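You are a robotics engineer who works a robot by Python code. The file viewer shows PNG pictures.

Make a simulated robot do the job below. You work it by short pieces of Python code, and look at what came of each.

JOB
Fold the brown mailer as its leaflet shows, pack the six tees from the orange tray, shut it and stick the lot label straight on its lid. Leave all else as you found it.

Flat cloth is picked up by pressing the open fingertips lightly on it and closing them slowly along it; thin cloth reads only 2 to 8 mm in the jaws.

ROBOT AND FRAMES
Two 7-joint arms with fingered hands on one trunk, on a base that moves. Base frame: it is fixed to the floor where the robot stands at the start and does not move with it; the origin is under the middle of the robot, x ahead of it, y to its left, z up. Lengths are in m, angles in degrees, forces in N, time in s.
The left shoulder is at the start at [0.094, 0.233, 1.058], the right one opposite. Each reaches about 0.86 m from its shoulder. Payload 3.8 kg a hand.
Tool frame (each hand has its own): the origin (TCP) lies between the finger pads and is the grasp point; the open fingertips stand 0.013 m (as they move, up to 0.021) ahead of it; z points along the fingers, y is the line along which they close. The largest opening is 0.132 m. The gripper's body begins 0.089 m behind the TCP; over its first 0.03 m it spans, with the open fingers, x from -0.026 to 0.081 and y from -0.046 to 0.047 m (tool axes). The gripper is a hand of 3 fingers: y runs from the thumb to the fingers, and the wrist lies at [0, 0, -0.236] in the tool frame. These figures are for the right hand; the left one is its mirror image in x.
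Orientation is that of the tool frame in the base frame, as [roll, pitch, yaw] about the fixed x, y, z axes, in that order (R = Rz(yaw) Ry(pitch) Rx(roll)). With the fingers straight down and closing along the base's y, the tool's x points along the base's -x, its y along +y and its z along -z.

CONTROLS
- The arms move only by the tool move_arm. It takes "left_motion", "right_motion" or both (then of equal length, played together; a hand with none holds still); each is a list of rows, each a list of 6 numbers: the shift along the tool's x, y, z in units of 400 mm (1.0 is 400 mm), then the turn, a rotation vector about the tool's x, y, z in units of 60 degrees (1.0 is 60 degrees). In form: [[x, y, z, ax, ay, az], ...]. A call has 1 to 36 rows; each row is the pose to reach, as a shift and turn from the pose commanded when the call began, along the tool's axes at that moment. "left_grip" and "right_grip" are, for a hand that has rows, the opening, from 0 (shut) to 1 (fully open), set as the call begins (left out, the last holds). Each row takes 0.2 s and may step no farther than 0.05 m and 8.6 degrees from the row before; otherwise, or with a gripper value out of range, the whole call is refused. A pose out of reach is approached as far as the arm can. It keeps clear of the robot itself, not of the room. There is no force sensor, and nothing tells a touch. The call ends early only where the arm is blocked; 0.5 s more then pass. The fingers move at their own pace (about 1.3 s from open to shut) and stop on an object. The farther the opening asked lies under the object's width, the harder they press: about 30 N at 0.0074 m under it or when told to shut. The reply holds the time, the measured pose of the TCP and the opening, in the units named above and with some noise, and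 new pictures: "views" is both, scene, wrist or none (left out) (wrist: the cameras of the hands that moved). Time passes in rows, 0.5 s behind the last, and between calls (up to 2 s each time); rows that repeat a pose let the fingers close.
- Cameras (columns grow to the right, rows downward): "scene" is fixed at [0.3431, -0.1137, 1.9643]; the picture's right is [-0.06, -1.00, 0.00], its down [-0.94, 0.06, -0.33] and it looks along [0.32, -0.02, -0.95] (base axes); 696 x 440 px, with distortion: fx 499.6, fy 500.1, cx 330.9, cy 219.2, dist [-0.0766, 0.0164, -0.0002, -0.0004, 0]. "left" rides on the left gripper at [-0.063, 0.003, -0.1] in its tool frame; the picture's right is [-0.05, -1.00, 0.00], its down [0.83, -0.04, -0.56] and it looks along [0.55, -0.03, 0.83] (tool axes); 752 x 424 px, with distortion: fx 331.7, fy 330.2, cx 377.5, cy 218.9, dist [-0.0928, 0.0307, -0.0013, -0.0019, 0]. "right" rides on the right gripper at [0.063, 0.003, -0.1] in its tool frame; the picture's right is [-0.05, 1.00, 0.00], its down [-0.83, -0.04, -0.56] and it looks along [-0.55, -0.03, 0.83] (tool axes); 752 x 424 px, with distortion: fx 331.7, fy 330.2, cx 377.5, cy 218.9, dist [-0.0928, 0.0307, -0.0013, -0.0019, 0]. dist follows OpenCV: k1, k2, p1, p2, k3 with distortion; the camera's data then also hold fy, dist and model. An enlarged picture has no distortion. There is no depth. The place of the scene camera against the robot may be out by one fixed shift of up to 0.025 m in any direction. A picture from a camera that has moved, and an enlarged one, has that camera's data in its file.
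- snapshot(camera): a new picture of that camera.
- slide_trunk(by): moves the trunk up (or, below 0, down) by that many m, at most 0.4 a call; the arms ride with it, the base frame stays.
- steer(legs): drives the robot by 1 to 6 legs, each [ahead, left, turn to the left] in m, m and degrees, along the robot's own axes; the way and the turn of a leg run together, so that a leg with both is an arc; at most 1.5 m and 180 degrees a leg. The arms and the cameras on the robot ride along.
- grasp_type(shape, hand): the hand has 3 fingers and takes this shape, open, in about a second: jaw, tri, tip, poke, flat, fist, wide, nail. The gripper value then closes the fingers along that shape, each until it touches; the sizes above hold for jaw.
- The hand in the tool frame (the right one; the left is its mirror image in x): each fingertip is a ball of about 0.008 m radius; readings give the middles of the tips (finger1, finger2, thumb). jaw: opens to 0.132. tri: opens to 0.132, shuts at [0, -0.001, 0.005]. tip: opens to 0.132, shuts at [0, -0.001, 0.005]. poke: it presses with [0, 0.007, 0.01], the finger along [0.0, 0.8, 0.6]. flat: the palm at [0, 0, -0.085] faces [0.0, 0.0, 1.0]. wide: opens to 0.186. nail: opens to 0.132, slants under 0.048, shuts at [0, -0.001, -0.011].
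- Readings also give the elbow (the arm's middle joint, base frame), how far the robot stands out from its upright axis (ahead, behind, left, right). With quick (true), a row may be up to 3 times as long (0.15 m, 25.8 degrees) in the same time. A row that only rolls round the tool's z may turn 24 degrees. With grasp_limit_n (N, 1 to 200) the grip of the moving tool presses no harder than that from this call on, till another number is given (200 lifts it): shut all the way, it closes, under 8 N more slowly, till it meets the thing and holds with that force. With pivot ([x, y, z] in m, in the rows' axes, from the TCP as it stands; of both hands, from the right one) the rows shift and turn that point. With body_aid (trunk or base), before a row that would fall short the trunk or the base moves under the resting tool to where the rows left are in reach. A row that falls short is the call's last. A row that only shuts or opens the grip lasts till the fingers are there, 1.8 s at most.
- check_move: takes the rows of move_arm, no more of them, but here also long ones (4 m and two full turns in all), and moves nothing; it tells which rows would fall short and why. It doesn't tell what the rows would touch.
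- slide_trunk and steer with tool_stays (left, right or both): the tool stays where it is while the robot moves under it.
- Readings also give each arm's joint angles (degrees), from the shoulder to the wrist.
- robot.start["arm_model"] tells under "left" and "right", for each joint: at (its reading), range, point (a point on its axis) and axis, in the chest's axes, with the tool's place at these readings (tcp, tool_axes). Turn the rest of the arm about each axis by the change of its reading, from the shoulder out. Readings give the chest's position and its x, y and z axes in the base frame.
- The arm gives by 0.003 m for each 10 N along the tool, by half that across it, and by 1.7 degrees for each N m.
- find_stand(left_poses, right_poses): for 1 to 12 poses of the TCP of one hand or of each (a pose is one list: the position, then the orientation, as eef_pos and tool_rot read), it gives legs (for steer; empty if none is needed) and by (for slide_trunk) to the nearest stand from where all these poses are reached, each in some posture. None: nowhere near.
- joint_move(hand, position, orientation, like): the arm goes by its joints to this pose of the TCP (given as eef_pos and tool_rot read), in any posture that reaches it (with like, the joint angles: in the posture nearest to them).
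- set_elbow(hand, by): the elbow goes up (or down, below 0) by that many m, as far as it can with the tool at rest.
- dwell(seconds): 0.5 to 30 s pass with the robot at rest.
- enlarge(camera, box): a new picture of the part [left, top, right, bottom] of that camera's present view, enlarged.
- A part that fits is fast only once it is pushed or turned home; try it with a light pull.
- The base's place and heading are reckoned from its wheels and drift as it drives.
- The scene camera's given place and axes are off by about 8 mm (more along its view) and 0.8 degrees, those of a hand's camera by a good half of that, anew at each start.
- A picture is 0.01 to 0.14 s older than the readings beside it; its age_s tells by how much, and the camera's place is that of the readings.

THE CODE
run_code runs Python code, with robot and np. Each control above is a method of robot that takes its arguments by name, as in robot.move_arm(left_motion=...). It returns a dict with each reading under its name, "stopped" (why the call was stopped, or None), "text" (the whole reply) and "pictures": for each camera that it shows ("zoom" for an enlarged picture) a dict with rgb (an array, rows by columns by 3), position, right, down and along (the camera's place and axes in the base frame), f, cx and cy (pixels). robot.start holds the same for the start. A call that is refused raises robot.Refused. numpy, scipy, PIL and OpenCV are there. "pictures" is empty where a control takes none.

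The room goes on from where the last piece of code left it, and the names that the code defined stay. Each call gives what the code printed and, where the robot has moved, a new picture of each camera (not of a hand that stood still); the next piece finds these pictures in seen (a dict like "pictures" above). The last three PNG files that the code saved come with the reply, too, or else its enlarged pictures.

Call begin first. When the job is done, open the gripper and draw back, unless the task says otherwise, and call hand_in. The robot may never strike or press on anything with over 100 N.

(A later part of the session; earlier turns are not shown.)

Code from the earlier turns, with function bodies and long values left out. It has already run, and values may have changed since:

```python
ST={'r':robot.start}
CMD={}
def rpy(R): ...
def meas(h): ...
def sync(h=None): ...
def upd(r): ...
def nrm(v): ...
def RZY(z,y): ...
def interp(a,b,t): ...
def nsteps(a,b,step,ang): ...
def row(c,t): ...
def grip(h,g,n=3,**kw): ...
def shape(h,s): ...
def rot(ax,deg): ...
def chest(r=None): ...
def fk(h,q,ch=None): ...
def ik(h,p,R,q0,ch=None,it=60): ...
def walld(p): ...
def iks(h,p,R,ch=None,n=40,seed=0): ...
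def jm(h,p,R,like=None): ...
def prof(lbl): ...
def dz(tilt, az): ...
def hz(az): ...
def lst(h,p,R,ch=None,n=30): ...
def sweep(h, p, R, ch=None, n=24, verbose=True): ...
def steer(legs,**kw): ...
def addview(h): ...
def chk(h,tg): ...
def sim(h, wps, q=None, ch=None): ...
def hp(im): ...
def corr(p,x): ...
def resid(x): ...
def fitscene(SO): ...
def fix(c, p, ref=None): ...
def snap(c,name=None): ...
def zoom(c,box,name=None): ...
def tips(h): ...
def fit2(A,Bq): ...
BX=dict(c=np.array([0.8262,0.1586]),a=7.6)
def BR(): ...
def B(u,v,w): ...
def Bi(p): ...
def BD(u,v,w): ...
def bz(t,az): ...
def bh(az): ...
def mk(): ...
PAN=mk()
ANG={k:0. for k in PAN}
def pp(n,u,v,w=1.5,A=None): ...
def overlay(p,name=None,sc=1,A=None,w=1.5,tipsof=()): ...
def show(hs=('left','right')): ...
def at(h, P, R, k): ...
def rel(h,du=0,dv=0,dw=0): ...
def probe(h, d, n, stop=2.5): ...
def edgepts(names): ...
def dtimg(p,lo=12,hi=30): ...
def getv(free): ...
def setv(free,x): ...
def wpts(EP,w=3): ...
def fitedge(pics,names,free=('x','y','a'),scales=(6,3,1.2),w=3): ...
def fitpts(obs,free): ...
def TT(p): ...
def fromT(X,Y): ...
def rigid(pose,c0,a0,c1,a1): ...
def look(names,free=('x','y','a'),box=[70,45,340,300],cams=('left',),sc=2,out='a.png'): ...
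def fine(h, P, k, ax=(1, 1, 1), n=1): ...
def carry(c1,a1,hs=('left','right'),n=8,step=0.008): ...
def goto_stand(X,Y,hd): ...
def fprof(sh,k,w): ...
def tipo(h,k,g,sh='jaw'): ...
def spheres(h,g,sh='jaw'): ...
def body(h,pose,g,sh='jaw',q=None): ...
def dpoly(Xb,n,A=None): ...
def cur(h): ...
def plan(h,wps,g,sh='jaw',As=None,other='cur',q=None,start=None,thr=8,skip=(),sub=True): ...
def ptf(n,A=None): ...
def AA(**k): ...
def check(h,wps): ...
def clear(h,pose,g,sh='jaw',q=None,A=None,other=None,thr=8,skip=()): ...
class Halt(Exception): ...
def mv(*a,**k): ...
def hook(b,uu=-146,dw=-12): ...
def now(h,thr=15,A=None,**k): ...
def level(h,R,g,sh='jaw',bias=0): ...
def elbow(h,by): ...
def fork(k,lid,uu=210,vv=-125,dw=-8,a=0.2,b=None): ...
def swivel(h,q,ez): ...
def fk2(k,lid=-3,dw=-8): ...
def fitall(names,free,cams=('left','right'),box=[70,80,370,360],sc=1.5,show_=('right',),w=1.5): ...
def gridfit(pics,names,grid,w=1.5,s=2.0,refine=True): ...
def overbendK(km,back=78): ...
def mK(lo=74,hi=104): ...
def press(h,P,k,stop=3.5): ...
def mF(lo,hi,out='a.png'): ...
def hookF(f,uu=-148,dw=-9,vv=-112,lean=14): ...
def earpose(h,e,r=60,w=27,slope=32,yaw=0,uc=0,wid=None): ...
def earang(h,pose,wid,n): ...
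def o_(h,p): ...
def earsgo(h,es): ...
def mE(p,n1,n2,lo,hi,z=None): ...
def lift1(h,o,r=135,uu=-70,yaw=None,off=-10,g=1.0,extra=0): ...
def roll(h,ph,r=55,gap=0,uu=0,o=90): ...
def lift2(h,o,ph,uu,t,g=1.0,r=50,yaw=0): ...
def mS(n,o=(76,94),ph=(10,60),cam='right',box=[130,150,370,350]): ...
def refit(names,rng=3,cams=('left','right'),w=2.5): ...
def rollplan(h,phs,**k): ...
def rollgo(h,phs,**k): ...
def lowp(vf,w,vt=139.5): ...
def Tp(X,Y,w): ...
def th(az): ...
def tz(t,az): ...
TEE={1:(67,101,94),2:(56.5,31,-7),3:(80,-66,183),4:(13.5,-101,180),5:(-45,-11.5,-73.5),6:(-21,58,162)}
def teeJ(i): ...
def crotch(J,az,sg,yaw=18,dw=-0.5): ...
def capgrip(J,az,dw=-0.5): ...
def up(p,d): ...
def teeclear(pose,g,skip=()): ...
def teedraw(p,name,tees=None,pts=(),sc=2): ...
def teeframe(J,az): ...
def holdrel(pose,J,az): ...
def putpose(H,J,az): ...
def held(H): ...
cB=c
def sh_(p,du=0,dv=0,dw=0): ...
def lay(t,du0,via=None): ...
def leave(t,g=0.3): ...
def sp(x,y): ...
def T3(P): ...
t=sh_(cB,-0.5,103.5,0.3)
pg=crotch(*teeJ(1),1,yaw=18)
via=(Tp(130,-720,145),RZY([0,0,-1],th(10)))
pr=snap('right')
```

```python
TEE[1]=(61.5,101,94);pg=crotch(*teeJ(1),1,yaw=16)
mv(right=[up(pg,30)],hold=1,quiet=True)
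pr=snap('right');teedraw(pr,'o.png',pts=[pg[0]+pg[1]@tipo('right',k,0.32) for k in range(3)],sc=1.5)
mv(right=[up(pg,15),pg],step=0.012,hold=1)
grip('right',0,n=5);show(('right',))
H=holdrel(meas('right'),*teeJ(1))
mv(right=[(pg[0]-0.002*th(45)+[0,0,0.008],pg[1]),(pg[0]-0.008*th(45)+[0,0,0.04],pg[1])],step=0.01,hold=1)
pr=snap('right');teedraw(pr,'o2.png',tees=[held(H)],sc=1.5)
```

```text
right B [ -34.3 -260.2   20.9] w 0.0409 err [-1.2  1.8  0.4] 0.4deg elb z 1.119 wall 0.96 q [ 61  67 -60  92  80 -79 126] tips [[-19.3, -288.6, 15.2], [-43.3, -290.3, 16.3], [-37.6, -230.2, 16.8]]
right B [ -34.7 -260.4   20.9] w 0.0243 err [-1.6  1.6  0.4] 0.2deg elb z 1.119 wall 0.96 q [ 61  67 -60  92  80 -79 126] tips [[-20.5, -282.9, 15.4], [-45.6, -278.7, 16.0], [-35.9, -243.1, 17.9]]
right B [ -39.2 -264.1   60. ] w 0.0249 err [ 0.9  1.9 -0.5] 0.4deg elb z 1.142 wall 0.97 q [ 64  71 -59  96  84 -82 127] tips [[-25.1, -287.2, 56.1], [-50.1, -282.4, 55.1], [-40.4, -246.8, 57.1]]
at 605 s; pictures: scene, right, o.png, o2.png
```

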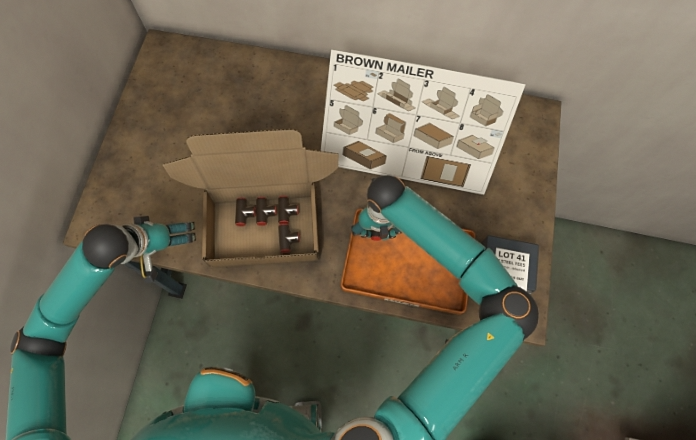

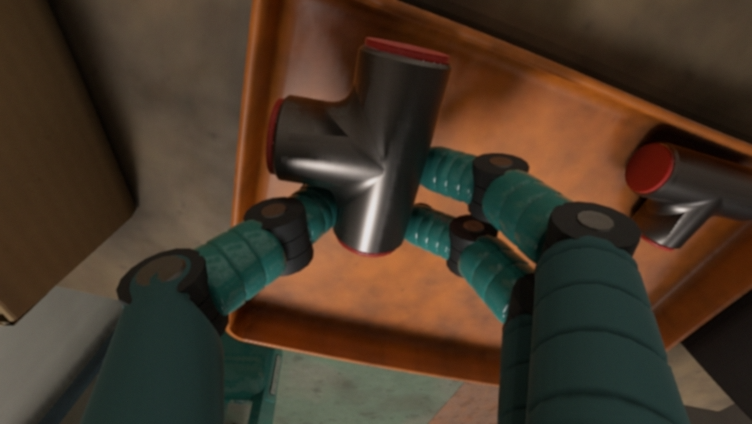

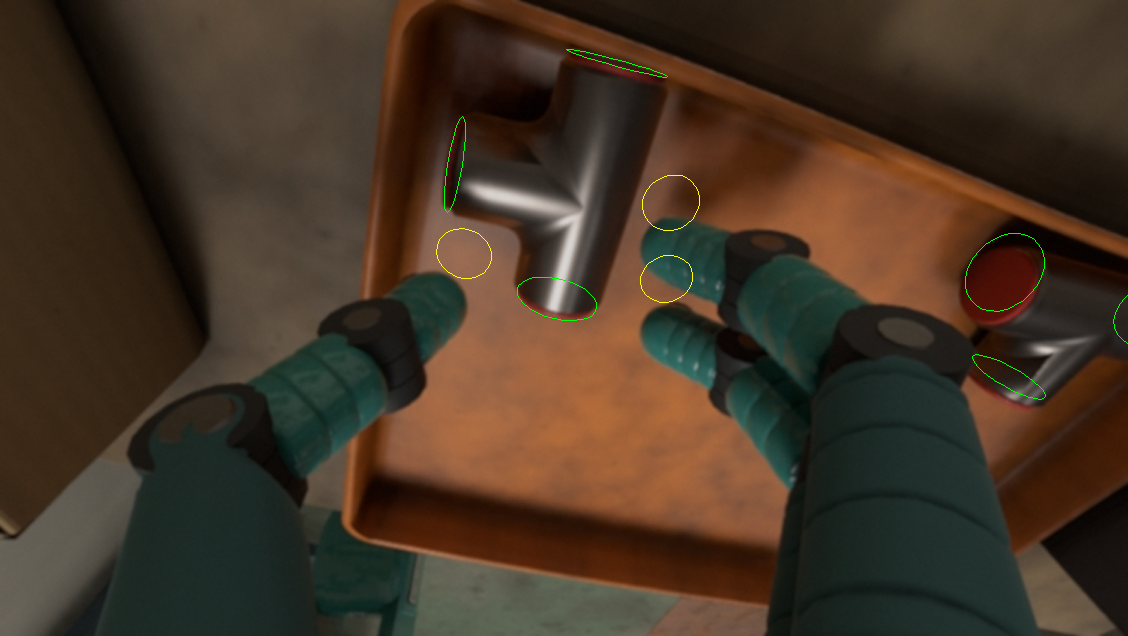

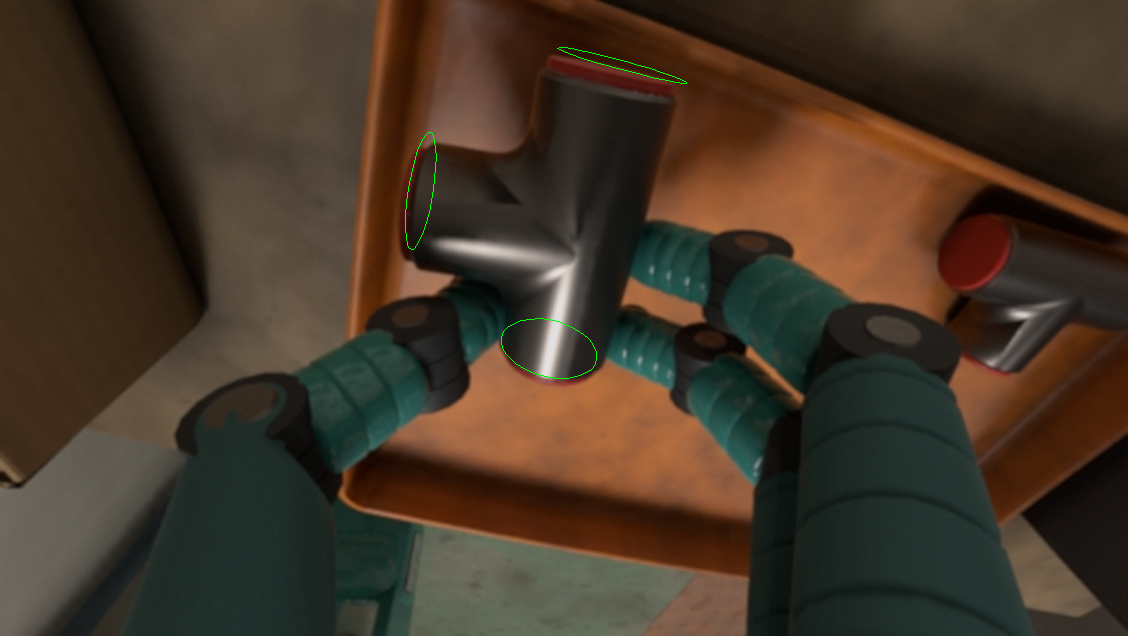

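```python
TEE.pop(1)
mv(right=[up(CMD['right'],85),via],quiet=True)
t=putpose(H,B(-25.5,1.5,17.5),-90+BX['a']-1);print(Bi(t[0]))
lay(t,-6);leave(t)
J,az=teeJ(3)
for dx in (0,3,5):
  for g in (0.62,0.66):
    for s in (1,-1):
        pe=(J+dx/1000*hz(az)+[0,0,0.004],RZY([0,0,-1],hz(az+90)*s));print(dx,g,s,teeclear(pe,g))
```

```text
[-6.8 -0.4 21.9]
0 ok [ 70  75 -55 106  89 -91  55] ez 1.18 wall 0.98 {}
1 ok [ 87  40 -64  90  85 -96 -36] ez 1.16 wall 0.78 {}
2 ok [ 83  36 -67  81  80 -90 -41] ez 1.13 wall 0.77 {}
3 ok [ 79  34 -70  78  76 -84 -43] ez 1.10 wall 0.76 {}
4 ok [ 79  33 -70  76  76 -84 -44] ez 1.10 wall 0.76 {}
5 ok [ 79  33 -70  76  76 -84 -44] ez 1.10 wall 0.76 {}
right B [-6.   2.3 22.9] w 0.0239 err [0.7 2.6 1. ] 0.4deg elb z 1.097 wall 0.76 q [ 79  33 -70  76  76 -84 -44] tips [[-23.7, 21.3, 18.8], [1.5, 22.2, 18.2], [-1.8, -15.8, 18.8]]
0 0.62 1 {3: ('f1tip', np.float64(7.4)), 'rim': ('f1', np.float64(-6.0))}
0 0.62 -1 {3: ('f1tip', np.float64(7.4)), 'rim': ('f2', np.float64(0.0))}
0 0.66 1 {3: ('f2tip', np.float64(10.1)), 'rim': ('f1', np.float64(-6.0))}
0 0.66 -1 {3: ('f2tip', np.float64(10.1)), 'rim': ('f2', np.float64(0.0))}
3 0.62 1 {3: ('f1tip', np.float64(7.4)), 'rim': ('f1', np.float64(-3.0))}
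3 0.62 -1 {3: ('f2tip', np.float64(7.4)), 'rim': ('f2', np.float64(3.0))}
3 0.66 1 {3: ('f1tip', np.float64(10.1)), 'rim': ('f1', np.float64(-3.0))}
3 0.66 -1 {3: ('f2tip', np.float64(10.1)), 'rim': ('f2', np.float64(3.0))}
5 0.62 1 {3: ('f1tip', np.float64(7.4)), 'rim': ('f1', np.float64(-1.0))}
5 0.62 -1 {3: ('f2tip', np.float64(7.4)), 'rim': ('f2', np.float64(4.9))}
5 0.66 1 {3: ('f1tip', np.float64(10.1)), 'rim': ('f1', np.float64(-1.0))}
5 0.66 -1 {3: ('f2tip', np.float64(10.1)), 'rim': ('th', np.float64(4.1))}
at 618 s; pictures: scene, right, o.png
```

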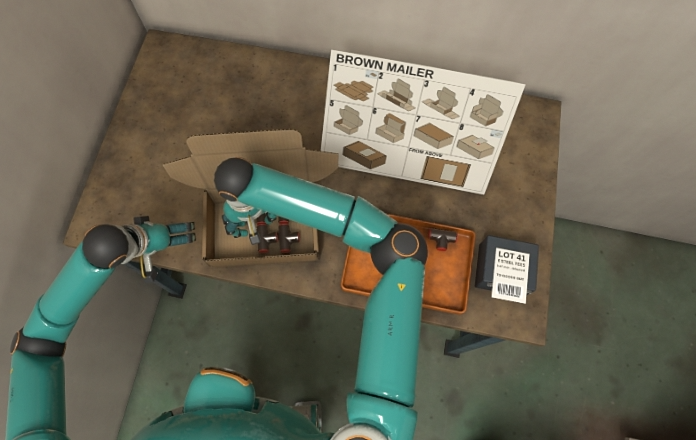

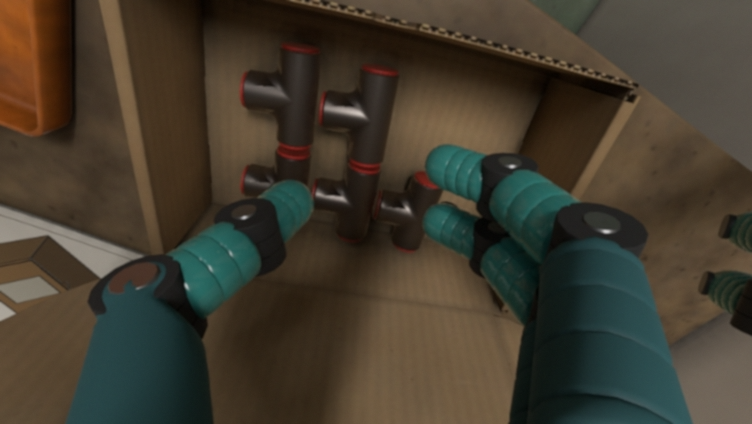

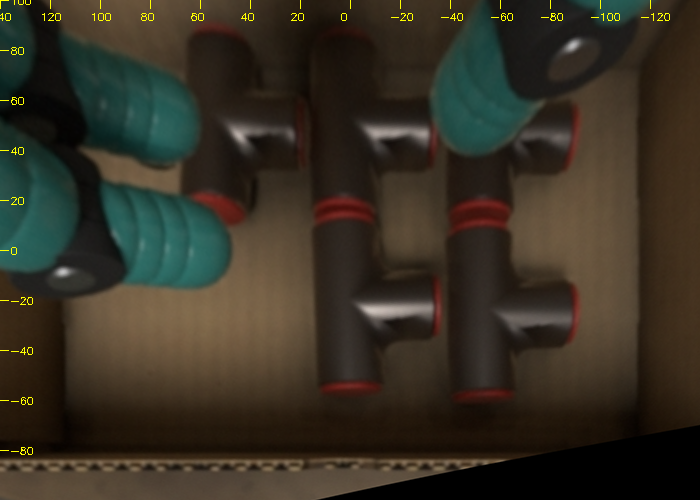

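```python
tM=t;HM=H
pe=(J+0.0015*hz(az)+[0,0,0.0045],RZY([0,0,-1],-hz(az+90)))
plan('right',[up(pe,125),up(pe,40),pe],0.62,skip=('tray','table'),thr=20)
mv(right=[up(pe,125),up(pe,40)],rg=0.62,hold=1)
pr=snap('right');teedraw(pr,'o.png',pts=[pe[0]+pe[1]@tipo('right',k,0.62) for k in range(3)],sc=1.5)
```

```text
0 ok [ 65  88 -57  83  96 -85 -63] ez 1.21 wall 1.03 {}
1 ok [ 58  83 -60  81  93 -75 -64] ez 1.17 wall 1.02 {}
2 ok [ 56  80 -61  79  91 -71 -64] ez 1.15 wall 1.02 {'table:f1tip': 8, 'table:f2tip': 8, 'table:thtip': 9, 'table:f1': 12, 'table:f2': 12, 'table:th': 14}
right B [ -42.4 -429.7   58.8] w 0.0798 err [ 1.2  1.6 -2.2] 0.4deg elb z 1.172 wall 1.02 q [ 59  84 -60  82  93 -75 -63] tips [[-44.0, -378.9, 53.8], [-20.6, -384.0, 54.3], [-53.2, -478.3, 54.9]]
at 622 s; pictures: scene, right, o.png
```

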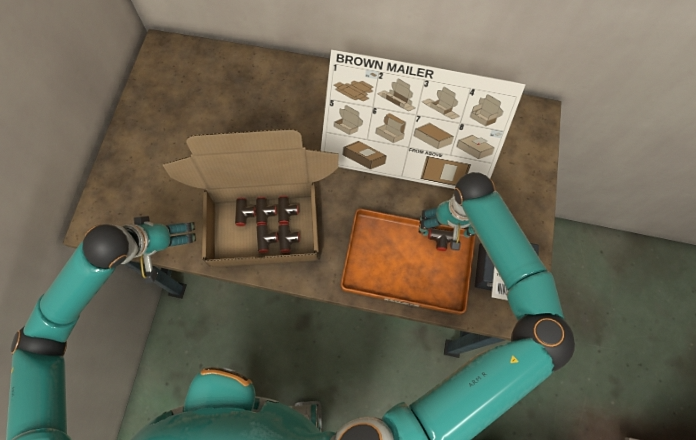

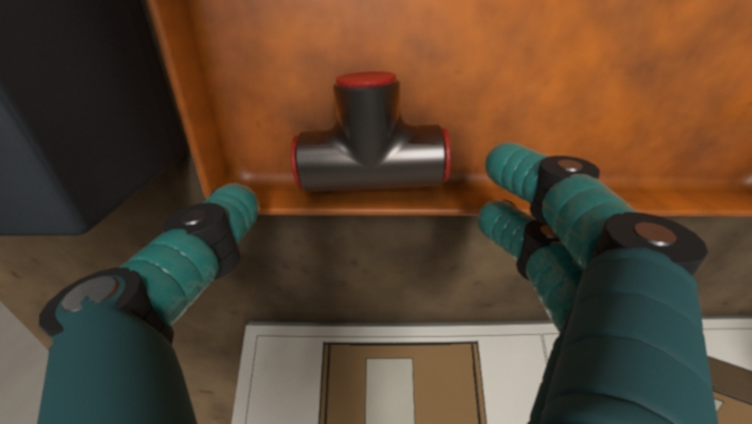

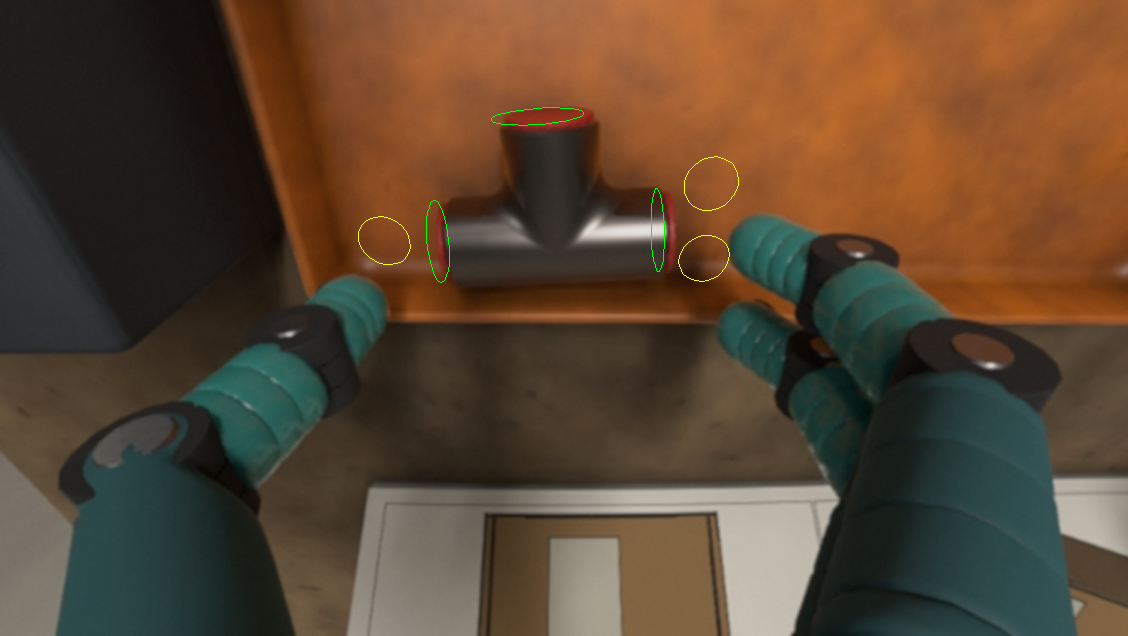

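```python
pe=(pe[0]+0.0015*pe[1][:,1]+[0,0,0.001],pe[1])
mv(right=[up(pe,15),pe],rg=0.65,step=0.01,hold=1)
grip('right',0,n=5,grasp_limit_n=15);show(('right',))
pe2=(pe[0]-0.07*th(0)+0.05*th(90),pe[1])
mv(right=[(pe[0]-0.003*th(0)+[0,0,0.004],pe[1]),up(pe2,4),pe2],step=0.012,hold=1)
grip('right',0.68,n=3,grasp_limit_n=25)
mv(right=[up(pe2,30),up(pe2,70)],step=0.02,hold=1)
TEE[3]=(10,-13,183)
pr=snap('right');teedraw(pr,'o.png',sc=1.5)
```

```text
right B [ -42.7 -429.6   20.4] w 0.0832 err [ 0.6  0.3 -1.6] 0.4deg elb z 1.149 wall 1.02 q [ 56  80 -61  79  91 -71 -64] tips [[-43.9, -378.5, 16.3], [-20.8, -383.3, 15.9], [-53.4, -480.4, 16.0]]
right B [ -42.8 -429.7   20.4] w 0.0596 err [ 0.5  0.2 -1.6] 0.4deg elb z 1.149 wall 1.02 q [ 56  80 -61  79  91 -71 -64] tips [[-48.5, -397.0, 15.6], [-24.7, -402.9, 15.1], [-52.2, -476.0, 16.1]]
right B [ -96.4 -362.7   20.7] w 0.0596 err [ 1.5  0.7 -1.3] 0.3deg elb z 1.166 wall 1.04 q [ 52  86 -61 101  86 -69 -46] tips [[-102.1, -330.0, 15.8], [-78.3, -335.9, 15.3], [-105.7, -409.0, 16.4]]
right B [ -97.7 -362.2   90.9] w 0.0899 err [ 0.2  1.2 -1.1] 0.3deg elb z 1.199 wall 1.04 q [ 56  91 -56 105  92 -76 -46] tips [[-98.5, -307.2, 85.5], [-75.8, -313.1, 85.7], [-109.3, -415.6, 86.4]]
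at 631 s; pictures: scene, right, o.png
```

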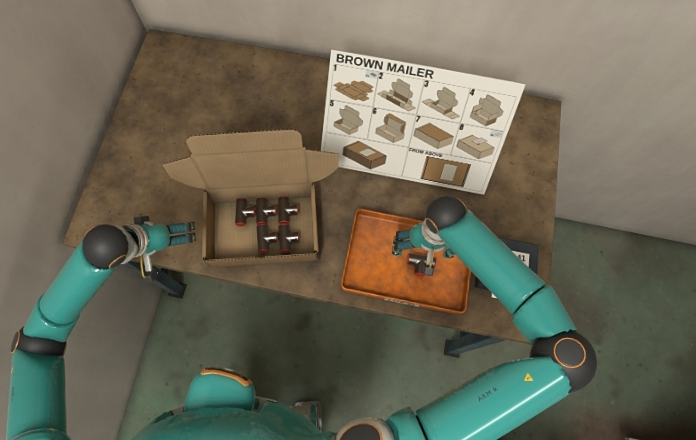

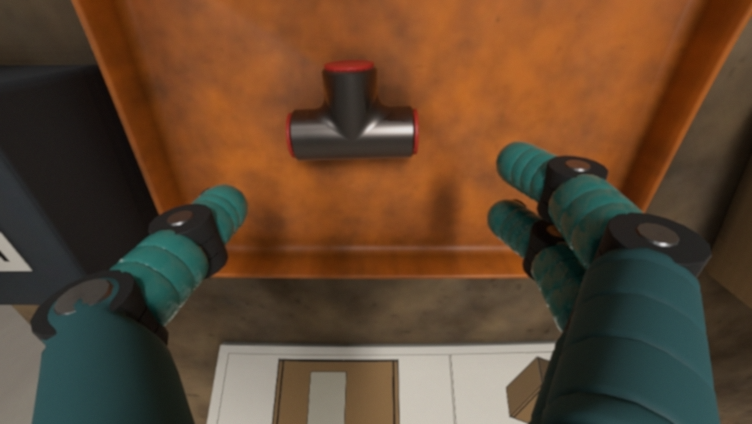

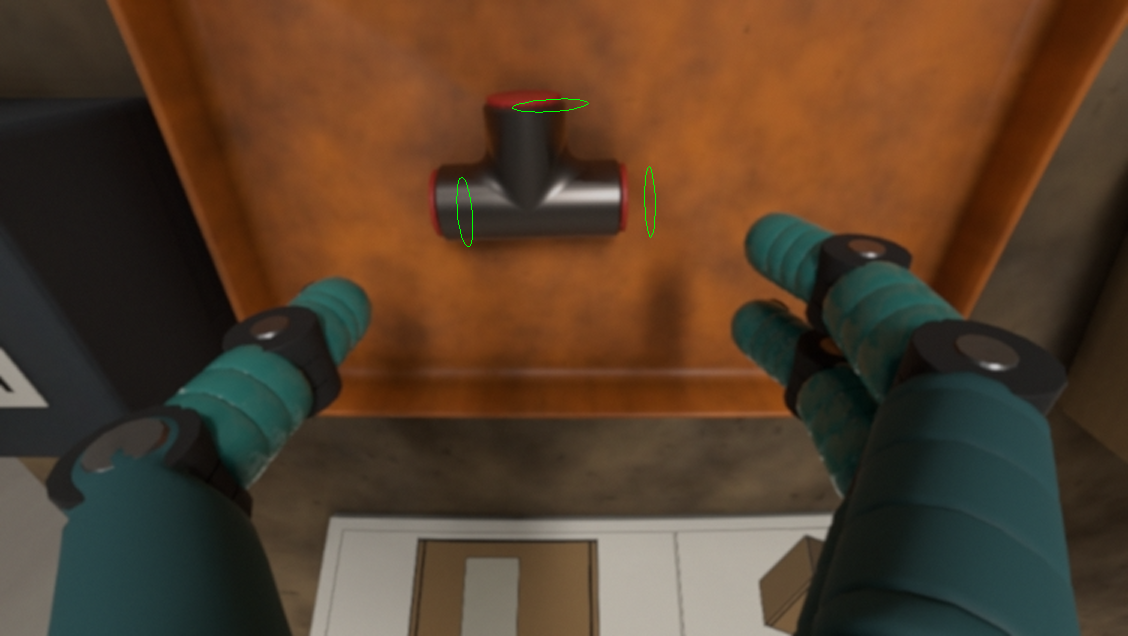

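```python
TEE[3]=(7.5,-22.5,182);pg=crotch(*teeJ(3),1,yaw=16)
plan('right',[up(pg,60),up(pg,35),pg],0.33,skip=('tray','table'),thr=20)
mv(right=[up(pg,60),up(pg,35)],rg=0.33,hold=1)
pr=snap('right');teedraw(pr,'o.png',pts=[pg[0]+pg[1]@tipo('right',k,0.33) for k in range(3)],sc=1.5)
```

```text
0 ok [ 54  93 -58 103  93 -73  25] ez 1.20 wall 1.05 {}
1 ok [ 52  91 -59 102  91 -70  25] ez 1.19 wall 1.05 {}
2 ok [ 50  88 -60 100  88 -67  25] ez 1.17 wall 1.05 {'table:f1tip': 7, 'table:f2tip': 7, 'table:thtip': 8, 'table:f1': 11, 'table:f2': 11, 'table:th': 13}
right B [-104.6 -384.9   54.5] w 0.043 err [ 0.3  2.2 -1. ] 0.1deg elb z 1.193 wall 1.05 q [ 53  92 -59 103  91 -70  25] tips [[-76.5, -371.3, 49.4], [-75.1, -395.6, 49.8], [-136.1, -386.5, 50.2]]
at 634 s; pictures: scene, right, o.png
```

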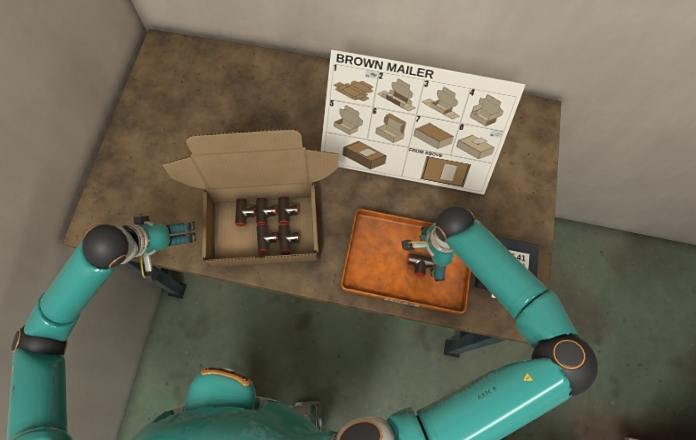

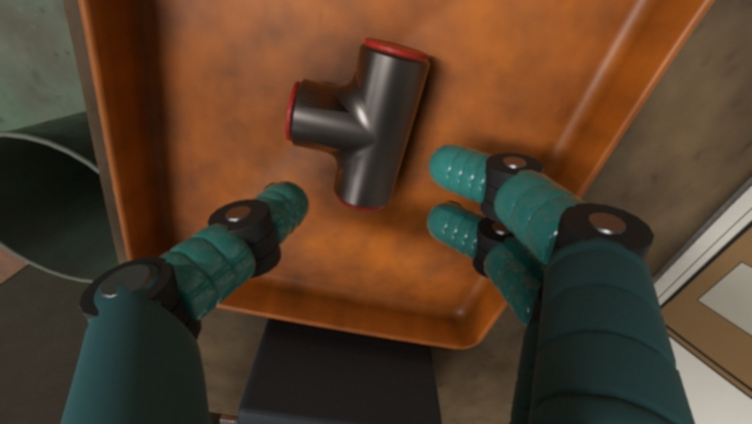

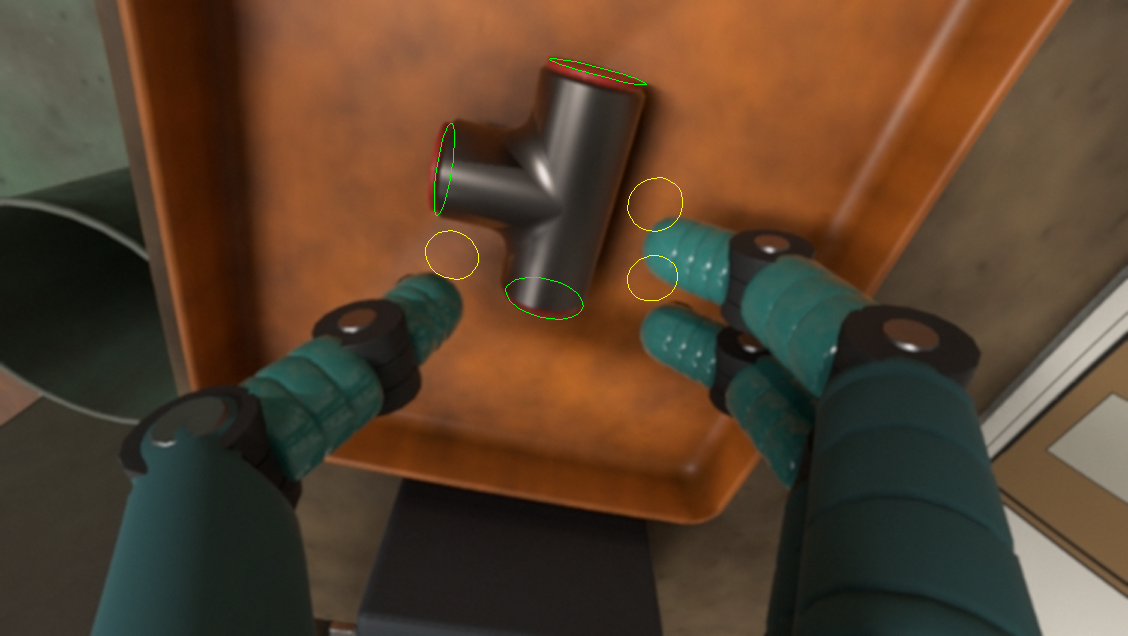

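```python
mv(right=[up(pg,15),pg],step=0.012,hold=1,quiet=True)
grip('right',0,n=5);show(('right',))
H=holdrel(meas('right'),*teeJ(3))
mv(right=[up(pg,8),up(pg,40)],step=0.01,hold=1)
pr=snap('right');teedraw(pr,'o2.png',tees=[held(H)],sc=1.5)
t=putpose(H,B(-27,52,17.3),-90+BX['a']-1);print(Bi(t[0]))
plan('right',[up(pg,125),sh_(t,-25,0,125),sh_(t,-4,0,60),t],0.28,thr=12,skip=('tray','base','table'))
```

```text
right B [-104.9 -386.1   19.8] w 0.024 err [ 0.   1.  -0.7] 0.1deg elb z 1.172 wall 1.05 q [ 50  89 -60 101  88 -67  26] tips [[-84.5, -373.8, 14.6], [-88.5, -397.4, 14.6], [-126.5, -387.3, 16.7]]
right B [-103.4 -385.8   58.8] w 0.0239 err [ 1.5  1.3 -1.7] 0.1deg elb z 1.192 wall 1.05 q [ 52  92 -58 103  91 -70  25] tips [[-83.7, -372.7, 53.8], [-89.0, -396.1, 53.2], [-125.1, -386.9, 55.3]]
[-11.1  51.3  20.6]
0 ok [ 59  98 -53 105  98 -80  24] ez 1.23 wall 1.05 {}
1 ok [ 90  32 -64  84  84 -96 -33] ez 1.15 wall 0.73 {'OTHER:f2': -1, 'OTHER:f1': 4}
2 ok [ 86  29 -68  76  79 -90 -38] ez 1.12 wall 0.72 {'OTHER:f2': 0, 'OTHER:f1': 5}
3 ok [ 82  26 -70  71  75 -84 -41] ez 1.09 wall 0.72 {'sL:f2': 8, 'iL:f2': 8, 'eFL:f2': 12, 'table:f1tip': 8, 'table:f2tip': 8, 'table:thtip': 9, 'table:f1': 11, 'table:f2': 11}
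at 639 s; pictures: scene, right, o2.png
```

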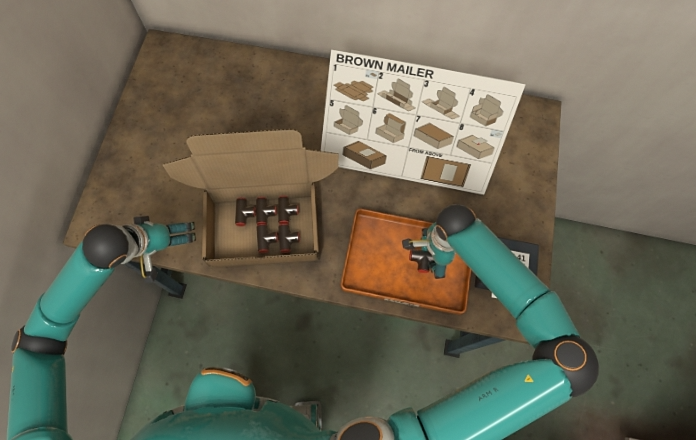

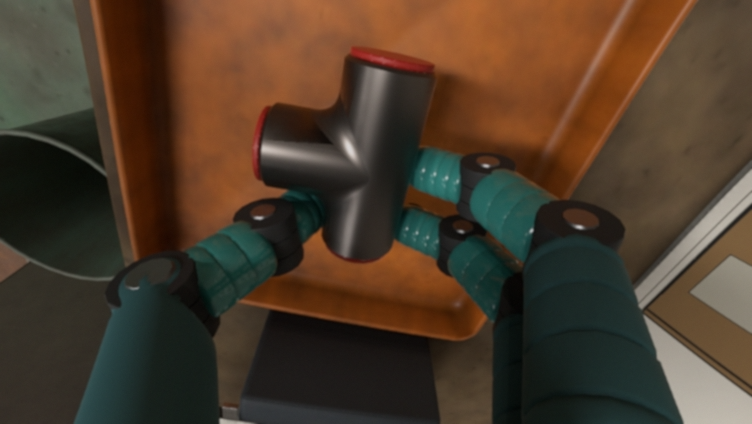

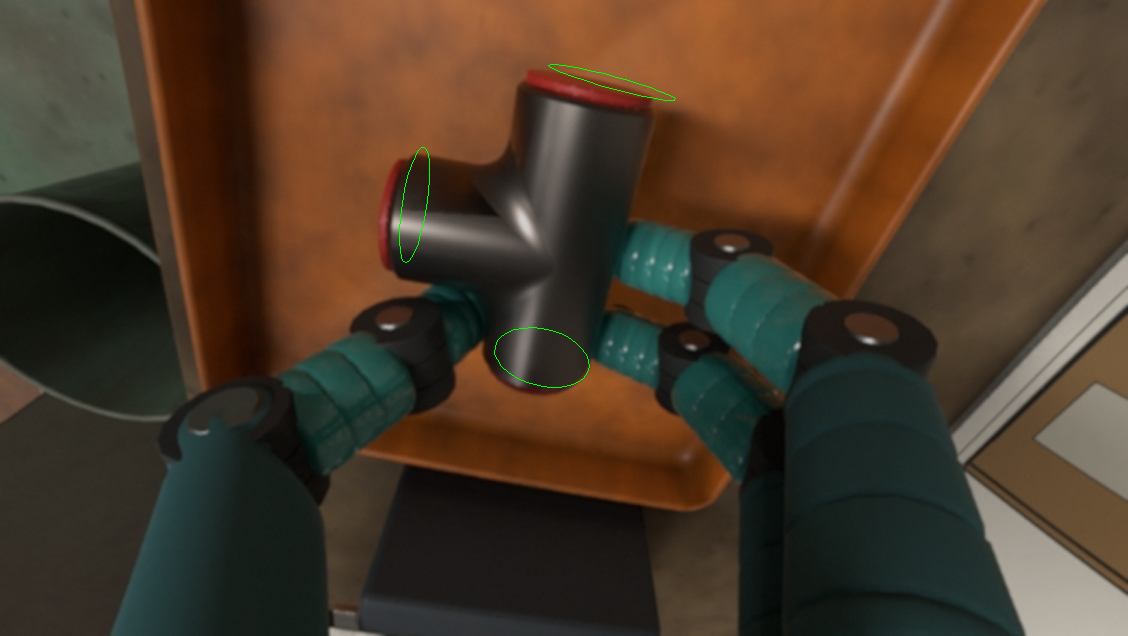

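```python
plan('left',[rel('left',0,35,0)],0.35,thr=20)
mv(left=[rel('left',0,35,0)])
t=putpose(H,B(-27.5,54,17.3),-90+BX['a']-0.5)
lay(t,-5);leave(t,0.28)
TEE.clear()
```

```text
0 ok [  53   36  -20  116   51 -107  -39] ez 1.00 wall 0.13 {}
left B [-47.5 206.1 160.6] w 0.0463 err [-3.2  0.   0.6] 0.1deg elb z 1.022 wall 0.11 q [  54   41  -26  116   55 -101  -35] tips [[-58.7, 174.6, 157.5], [-36.4, 175.5, 166.1], [-45.1, 236.2, 150.5]]
0 ok [ 58  97 -54 104  98 -80  24] ez 1.23 wall 1.05 {}
1 ok [ 90  32 -65  84  84 -95 -33] ez 1.16 wall 0.73 {}
2 ok [ 86  28 -68  75  79 -89 -39] ez 1.13 wall 0.72 {}
3 ok [ 82  25 -71  71  76 -84 -41] ez 1.10 wall 0.72 {}
4 ok [ 82  25 -71  70  76 -84 -42] ez 1.10 wall 0.71 {}
5 ok [ 82  25 -71  69  76 -84 -42] ez 1.10 wall 0.71 {}
right B [-11.9  55.7  20.2] w 0.0238 err [-0.2  2.3 -0.4] 0.4deg elb z 1.096 wall 0.71 q [ 82  25 -71  70  76 -83 -42] tips [[-29.0, 72.1, 15.3], [-5.0, 72.1, 14.7], [-6.2, 35.0, 17.4]]
at 650 s; pictures: scene, right, left, o.png
```

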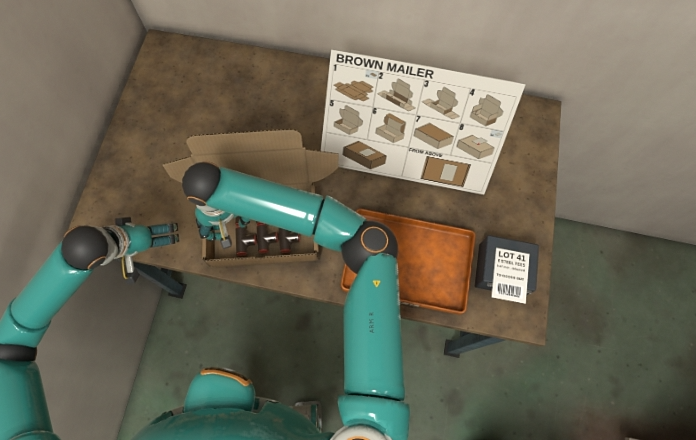

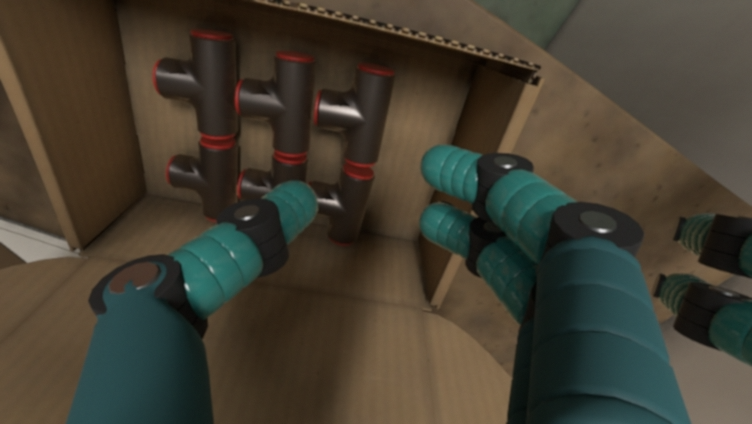

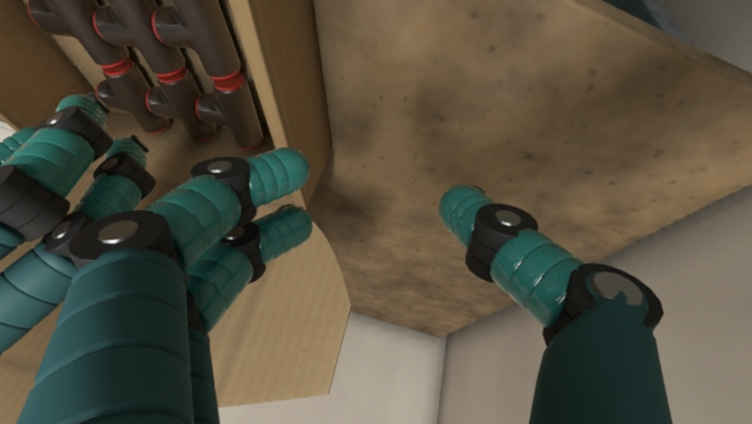

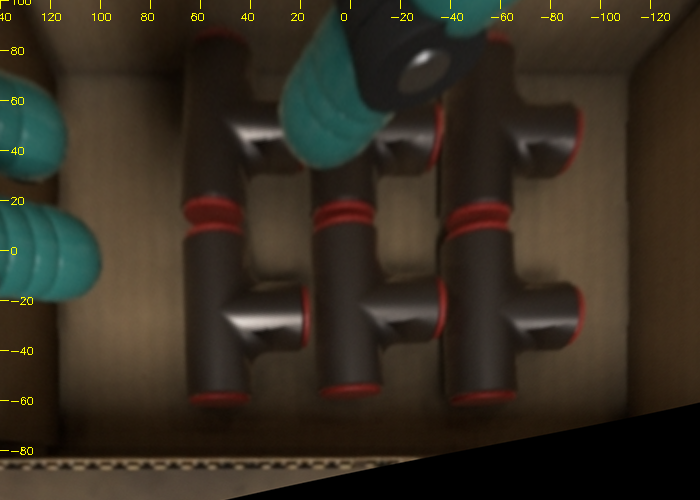

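```python
elbow('left',-0.04)
w=(B(-90,-230,170),RZY([0,0,-1],bh(90)))
plan('right',[w],0.28,thr=20)
mv(right=[w])
z=zoom('scene',(320,90,520,200),'o.png')
p=snap('scene');overlay(p,'o2.png',2) if False else None
for k in PAN: print(k,PAN[k])
print(ANG)
```

```text
left B [-44.9 206.3 161.1] w 0.0463 err [-0.6  0.2  1.1] 0.1deg elb z 0.982 wall 0.15 q [  51   31  -17  116   47 -110  -43] tips [[-56.1, 174.8, 158.1], [-33.8, 175.7, 166.6], [-42.4, 236.3, 150.9]]
0 ok [ 72  79 -55 112  93 -92 -37] ez 1.20 wall 0.99 {}
right B [ -89.3 -229.7  170. ] w 0.0365 err [0.7 0.3 0. ] 0.4deg elb z 1.197 wall 0.99 q [ 73  79 -55 112  93 -91 -37] tips [[-101.8, -204.0, 165.2], [-77.6, -204.0, 164.5], [-89.3, -258.4, 165.8]]
base (None, None, None, [(-82, -130), (82, -130), (82, 130), (-82, 130)])
F ('base', (-82, 0), (0, 1, 0), [(-82, -126), (-160, -126), (-160, 126), (-82, 126)])
K ('base', (82, 0), (0, -1, 0), [(82, -126), (160, -126), (160, 126), (82, 126)])
lid ('K', (160, 0), (0, -1, 0), [(160, -118), (321, -118), (321, 118), (160, 118)])
tuck ('lid', (321, 0), (0, -1, 0), [(321, -113), (375, -113), (388, -107), (394, -93), (394, 93), (388, 107), (375, 113), (321, 113)])
eFL ('F', (0, 126), (1, 0, 0), [(-85, 126), (-85, 203), (-142, 203), (-155, 178), (-158, 126)])
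eKL ('K', (0, 126), (1, 0, 0), [(85, 126), (85, 203), (142, 203), (155, 178), (158, 126)])
oL ('base', (0, 130), (1, 0, 0), [(-83, 130), (83, 130), (83, 208), (-83, 208)])
sL ('oL', (0, 208), (1, 0, 0), [(-79, 208), (79, 208), (79, 216), (-79, 216)])
iL ('sL', (0, 216), (1, 0, 0), [(-79, 216), (79, 216), (76, 291), (-76, 291)])
wL ('lid', (0, 118), (1, 0, 0), [(163, 118), (168, 135), (180, 151), (203, 170), (232, 187), (290, 187), (314, 118)])
eFR ('F', (0, -126), (-1, 0, 0), [(-85, -126), (-85, -203), (-142, -203), (-155, -178), (-158, -126)])
eKR ('K', (0, -126), (-1, 0, 0), [(85, -126), (85, -203), (142, -203), (155, -178), (158, -126)])
oR ('base', (0, -130), (-1, 0, 0), [(-83, -130), (83, -130), (83, -208), (-83, -208)])
sR ('oR', (0, -208), (-1, 0, 0), [(-79, -208), (79, -208), (79, -216), (-79, -216)])
iR ('sR', (0, -216), (-1, 0, 0), [(-79, -216), (79, -216), (76, -291), (-76, -291)])
wR ('lid', (0, -118), (-1, 0, 0), [(163, -118), (168, -135), (180, -151), (203, -170), (232, -187), (290, -187), (314, -118)])
{'base': 0.0, 'F': 89, 'K': 89, 'lid': -1.5, 'tuck': 0.0, 'eFL': 90, 'eKL': 90, 'oL': 90, 'sL': 90, 'iL': 90, 'wL': 0.0, 'eFR': 90, 'eKR': 90, 'oR': 90, 'sR': 90, 'iR': 90, 'wR': 0.0, 'root': 0}
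at 653 s; pictures: scene, right, o.png
```

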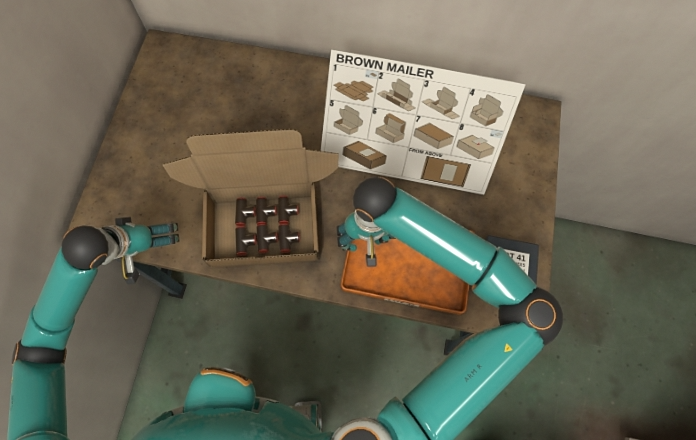

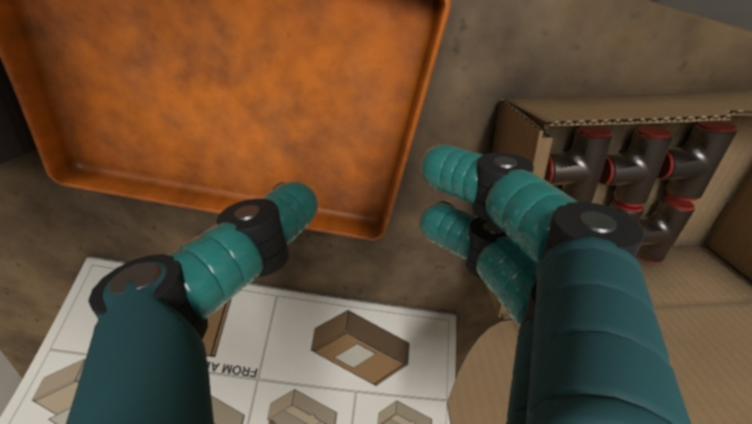

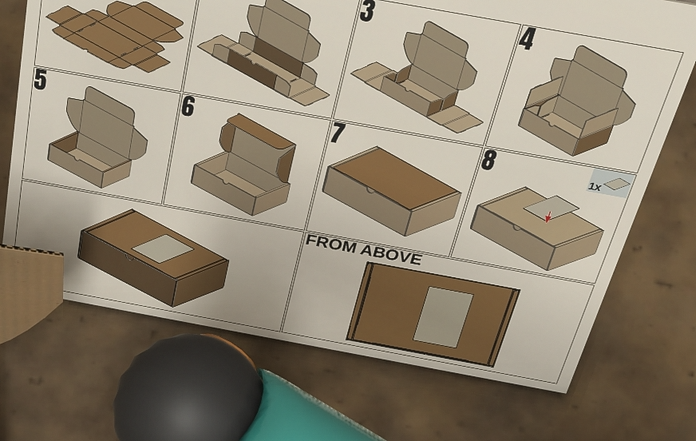

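```python
z=zoom('scene',[140,110,360,290]);overlay(z,'o.png',1.6)
print(chest(),BX)
```

```text
(array([0.1834, 0.0627, 1.1738]), array([[ 0.9825, -0.0502,  0.1794],
       [ 0.0494,  0.9987,  0.009 ],
       [-0.1796,  0.    ,  0.9837]])) {'c': array([0.7205, 0.0134]), 'a': -0.2389013015071894}
at 653 s; pictures: o.png
```

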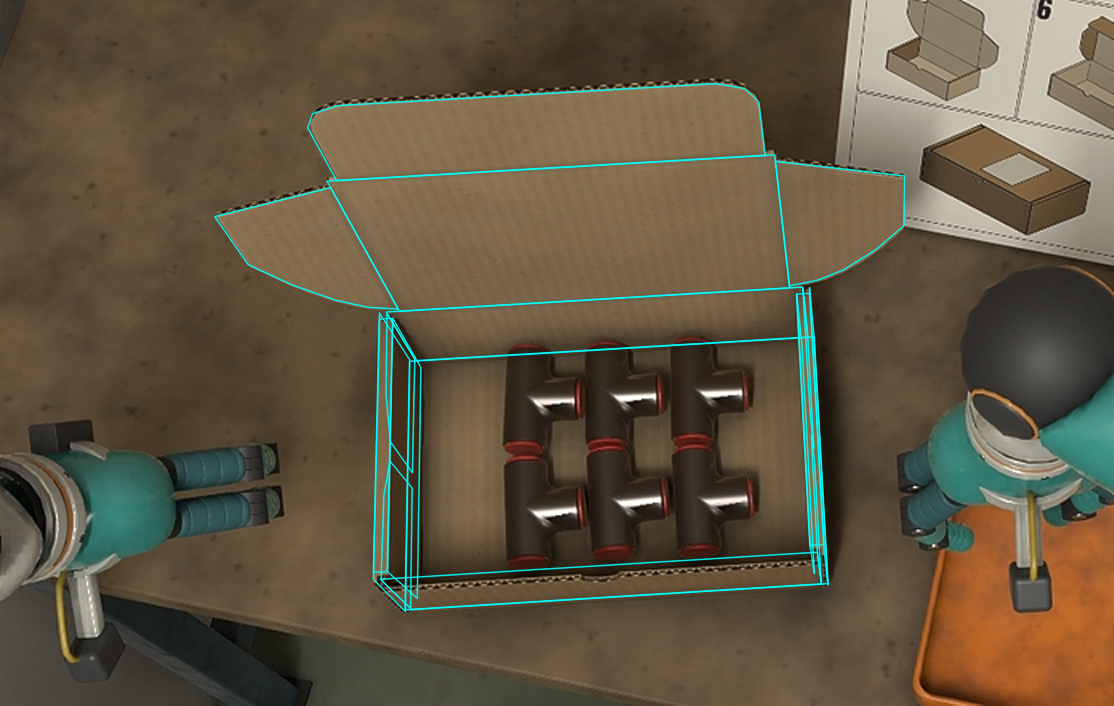

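```python
r=ST['r'];print({k:v for k,v in r.items() if k not in('text','pictures') and 'joint' not in k})
for h in('left','right'): print(h,'shoulder',fk(h,r[h+'_joint angles'])[2][1])
def tuckpose(phi,al=-1.5,d=45,vv=-92,s=1,yaw=0,tilt=0):
    A=AA(tuck=phi,lid=al);R,t=ptf('tuck',A);n=R[:,2];e=R[:,0]
    z=np.array([0,1,0.])*np.cos(np.radians(tilt))-e*np.sin(np.radians(tilt))-n*np.tan(np.radians(yaw))
    Rt=RZY(BR()@z,BR()@(-n*s));return (B(*pp('tuck',321+d,vv,1.5,A))-Rt@np.array([0,-0.0005,0.0045]),Rt)
for phi in (0,112):
    w=tuckpose(phi);print(phi,Bi(w[0]));sweep('right',*w)
```

```text
{'stopped': None, 'clock': 653.1, 'left_eef_pos': [0.6766, 0.22, 0.9603], 'left_tool_rot': [167.9, -22.0, 1.9], 'left_width': 0.0463, 'left_shape': 'jaw', 'left_fingertips': [[-0.0126, 0.0308, 0.0048], [0.0113, 0.0306, 0.0052], [-0.0005, -0.0315, 0.0042]], 'left_elbow': [0.4355, 0.4329, 0.9832], 'right_eef_pos': [0.6303, -0.2159, 0.9695], 'right_tool_rot': [179.8, 0.2, -179.9], 'right_width': 0.0365, 'right_shape': 'jaw', 'right_fingertips': [[0.0124, 0.0257, 0.0048], [-0.0118, 0.0256, 0.0056], [0.0002, -0.0288, 0.0041]], 'right_elbow': [0.4291, -0.4368, 1.197], 'trunk travel left (down, up)': [-0.47, 0.012], 'robot x, y, heading': [0.1884, 0.0653, 3.0], 'stands out': [0.513, 0.28, 0.434, 0.578], 'chest position': [0.1834, 0.0627, 1.1738], 'chest axes': [[0.9825, 0.0494, -0.1796], [-0.0502, 0.9987, 0.0], [0.1794, 0.009, 0.9837]]}
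left shoulder [0.2078 0.3049 1.1744]
right shoulder [ 0.2367 -0.1736  1.1802]
0 [ 92.8 -96.5 285.3]
[  67.   26.   25.   41.   93. -104.   15.] [ 0.524  -0.2469  1.0503] mg 11 wall 0.78
[  68.   25.   27.   41.  -89.  105. -165.] [ 0.5248 -0.2434  1.0504] mg 7 wall 0.78
[ 66.  31.  11.  41. 106. -98.  14.] [ 0.5194 -0.2667  1.053 ] mg 17 wall 0.80
[  66.   32.    9.   41.  -71.   97. -166.] [ 0.5186 -0.2706  1.0541] mg 6 wall 0.81
[ 66.  37.  -7.  41. 124. -92.  11.] [ 0.5151 -0.2907  1.0638] mg 23 wall 0.83
[  66.   38.  -10.   41.  -53.   91. -170.] [ 0.5145 -0.2949  1.0667] mg 2 wall 0.83
[ 67.  42. -21.  41. 138. -88.   8.] [ 0.5133 -0.3063  1.0771] mg 26 wall 0.84
[ 81.  53. -77.  42.   7.  83. 170.] [ 0.5192 -0.3284  1.1456] mg 2 wall 0.86
[  97.   50. -126.   41.   47.   90.  156.] [ 0.5353 -0.3005  1.1972] mg 16 wall 0.83
[  98.   50. -129.   41. -130.  -91.  -25.] [ 0.5368 -0.2969  1.2001] mg 18 wall 0.83
112 [ 47.8 -96.5 225.8]
[  54.   21.   26.   57.   95. -104.  -94.] [ 0.481  -0.2446  0.9791] mg 11 wall 0.79
[ 55.  20.  28.  57. -88. 105.  86.] [ 0.4826 -0.2389  0.9791] mg 10 wall 0.78
[ 52.  28.  12.  57. 108. -96. -96.] [ 0.4739 -0.2764  0.9841] mg 19 wall 0.82
[ 52.  29.   9.  57. -69.  95.  83.] [ 0.4727 -0.283   0.9862] mg 20 wall 0.83
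[  51.   37.   -7.   57.  126.  -87. -101.] [ 0.4686 -0.3163  1.0038] mg 28 wall 0.86
[ 52.  39. -10.  57. -50.  86.  78.] [ 0.4683 -0.3228  1.0088] mg 29 wall 0.87
[  53.   44.  -21.   57.  140.  -81. -106.] [ 0.4685 -0.3403  1.0265] mg 24 wall 0.89
[ 58.  52. -41.  57. -21.  76.  65.] [ 0.4731 -0.3615  1.0629] mg 39 wall 0.91
[ 64.  57. -58.  58.  -6.  75.  58.] [ 0.4798 -0.369   1.0932] mg 40 wall 0.91
[ 73.  59. -78.  58.   9.  75.  49.] [ 0.4897 -0.3684  1.1267] mg 40 wall 0.91
[  95.   55. -129.   58.   48.   85.   31.] [ 0.5228 -0.3262  1.198 ] mg 18 wall 0.86
[  97.   54. -132.   57. -130.  -86. -150.] [ 0.5254 -0.3209  1.2017] mg 15 wall 0.85
at 653 s; pictures: none, as the robot has not moved
```

```python
w0=tuckpose(0,yaw=8)
pre=sh_(w0,-8,-60,0)
mid=(B(10,-190,270),RZY(bz(50,75),bh(10)))
qs=swivel('right',ST['r']['right_joint angles'],1.08);print(np.round(qs))
q=plan('right',[(B(-60,-220,240),RZY(bz(15,60),bh(50))),mid,pre,w0],0.2,q=qs,thr=15)
ph=[15,30,45,60,75,90,100,112]
plan('right',[tuckpose(a,yaw=8*max(0,1-a/60)) for a in ph],0.02,q=q,start=w0,As=[dict(tuck=a) for a in ph],thr=15,skip=('tuck',))
```

```text
[  52.   61.  -20.  111.   79. -116.  -39.]
0 ok [  54   64  -11  107   86 -110   -2] ez 1.10 wall 0.97 {}
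1 ok [ 49  54   2  88  97 -94  30] ez 1.05 wall 0.95 {}
2 ok [ 56  37  10  53 113 -92  19] ez 1.03 wall 0.86 {}
3 ok [ 57  32   7  58 111 -85  22] ez 1.01 wall 0.83 {'tuck:f2tip': 10, 'tuck:f1tip': 10, 'tuck:f2': 14, 'tuck:f1': 14, 'tuck:thtip': 12}
0 ok [ 56  31   9  59 111 -88   7] ez 1.01 wall 0.83 {}
1 ok [ 55  30  11  59 111 -91  -9] ez 1.00 wall 0.83 {}
2 ok [ 55  30  11  59 111 -93 -24] ez 1.00 wall 0.83 {}
3 ok [ 54  29  12  59 109 -96 -39] ez 1.00 wall 0.82 {}
4 ok [ 53  28  13  60 108 -96 -55] ez 0.99 wall 0.82 {}
5 ok [ 52  27  14  60 107 -97 -71] ez 0.98 wall 0.82 {}
6 ok [ 52  27  15  59 106 -97 -82] ez 0.98 wall 0.82 {'wR:palm': 13}
7 ok [ 52  26  15  57 105 -98 -96] ez 0.98 wall 0.82 {'wR:palm': 6, 'wR:th': 13}
at 653 s; pictures: none, as the robot has not moved
```

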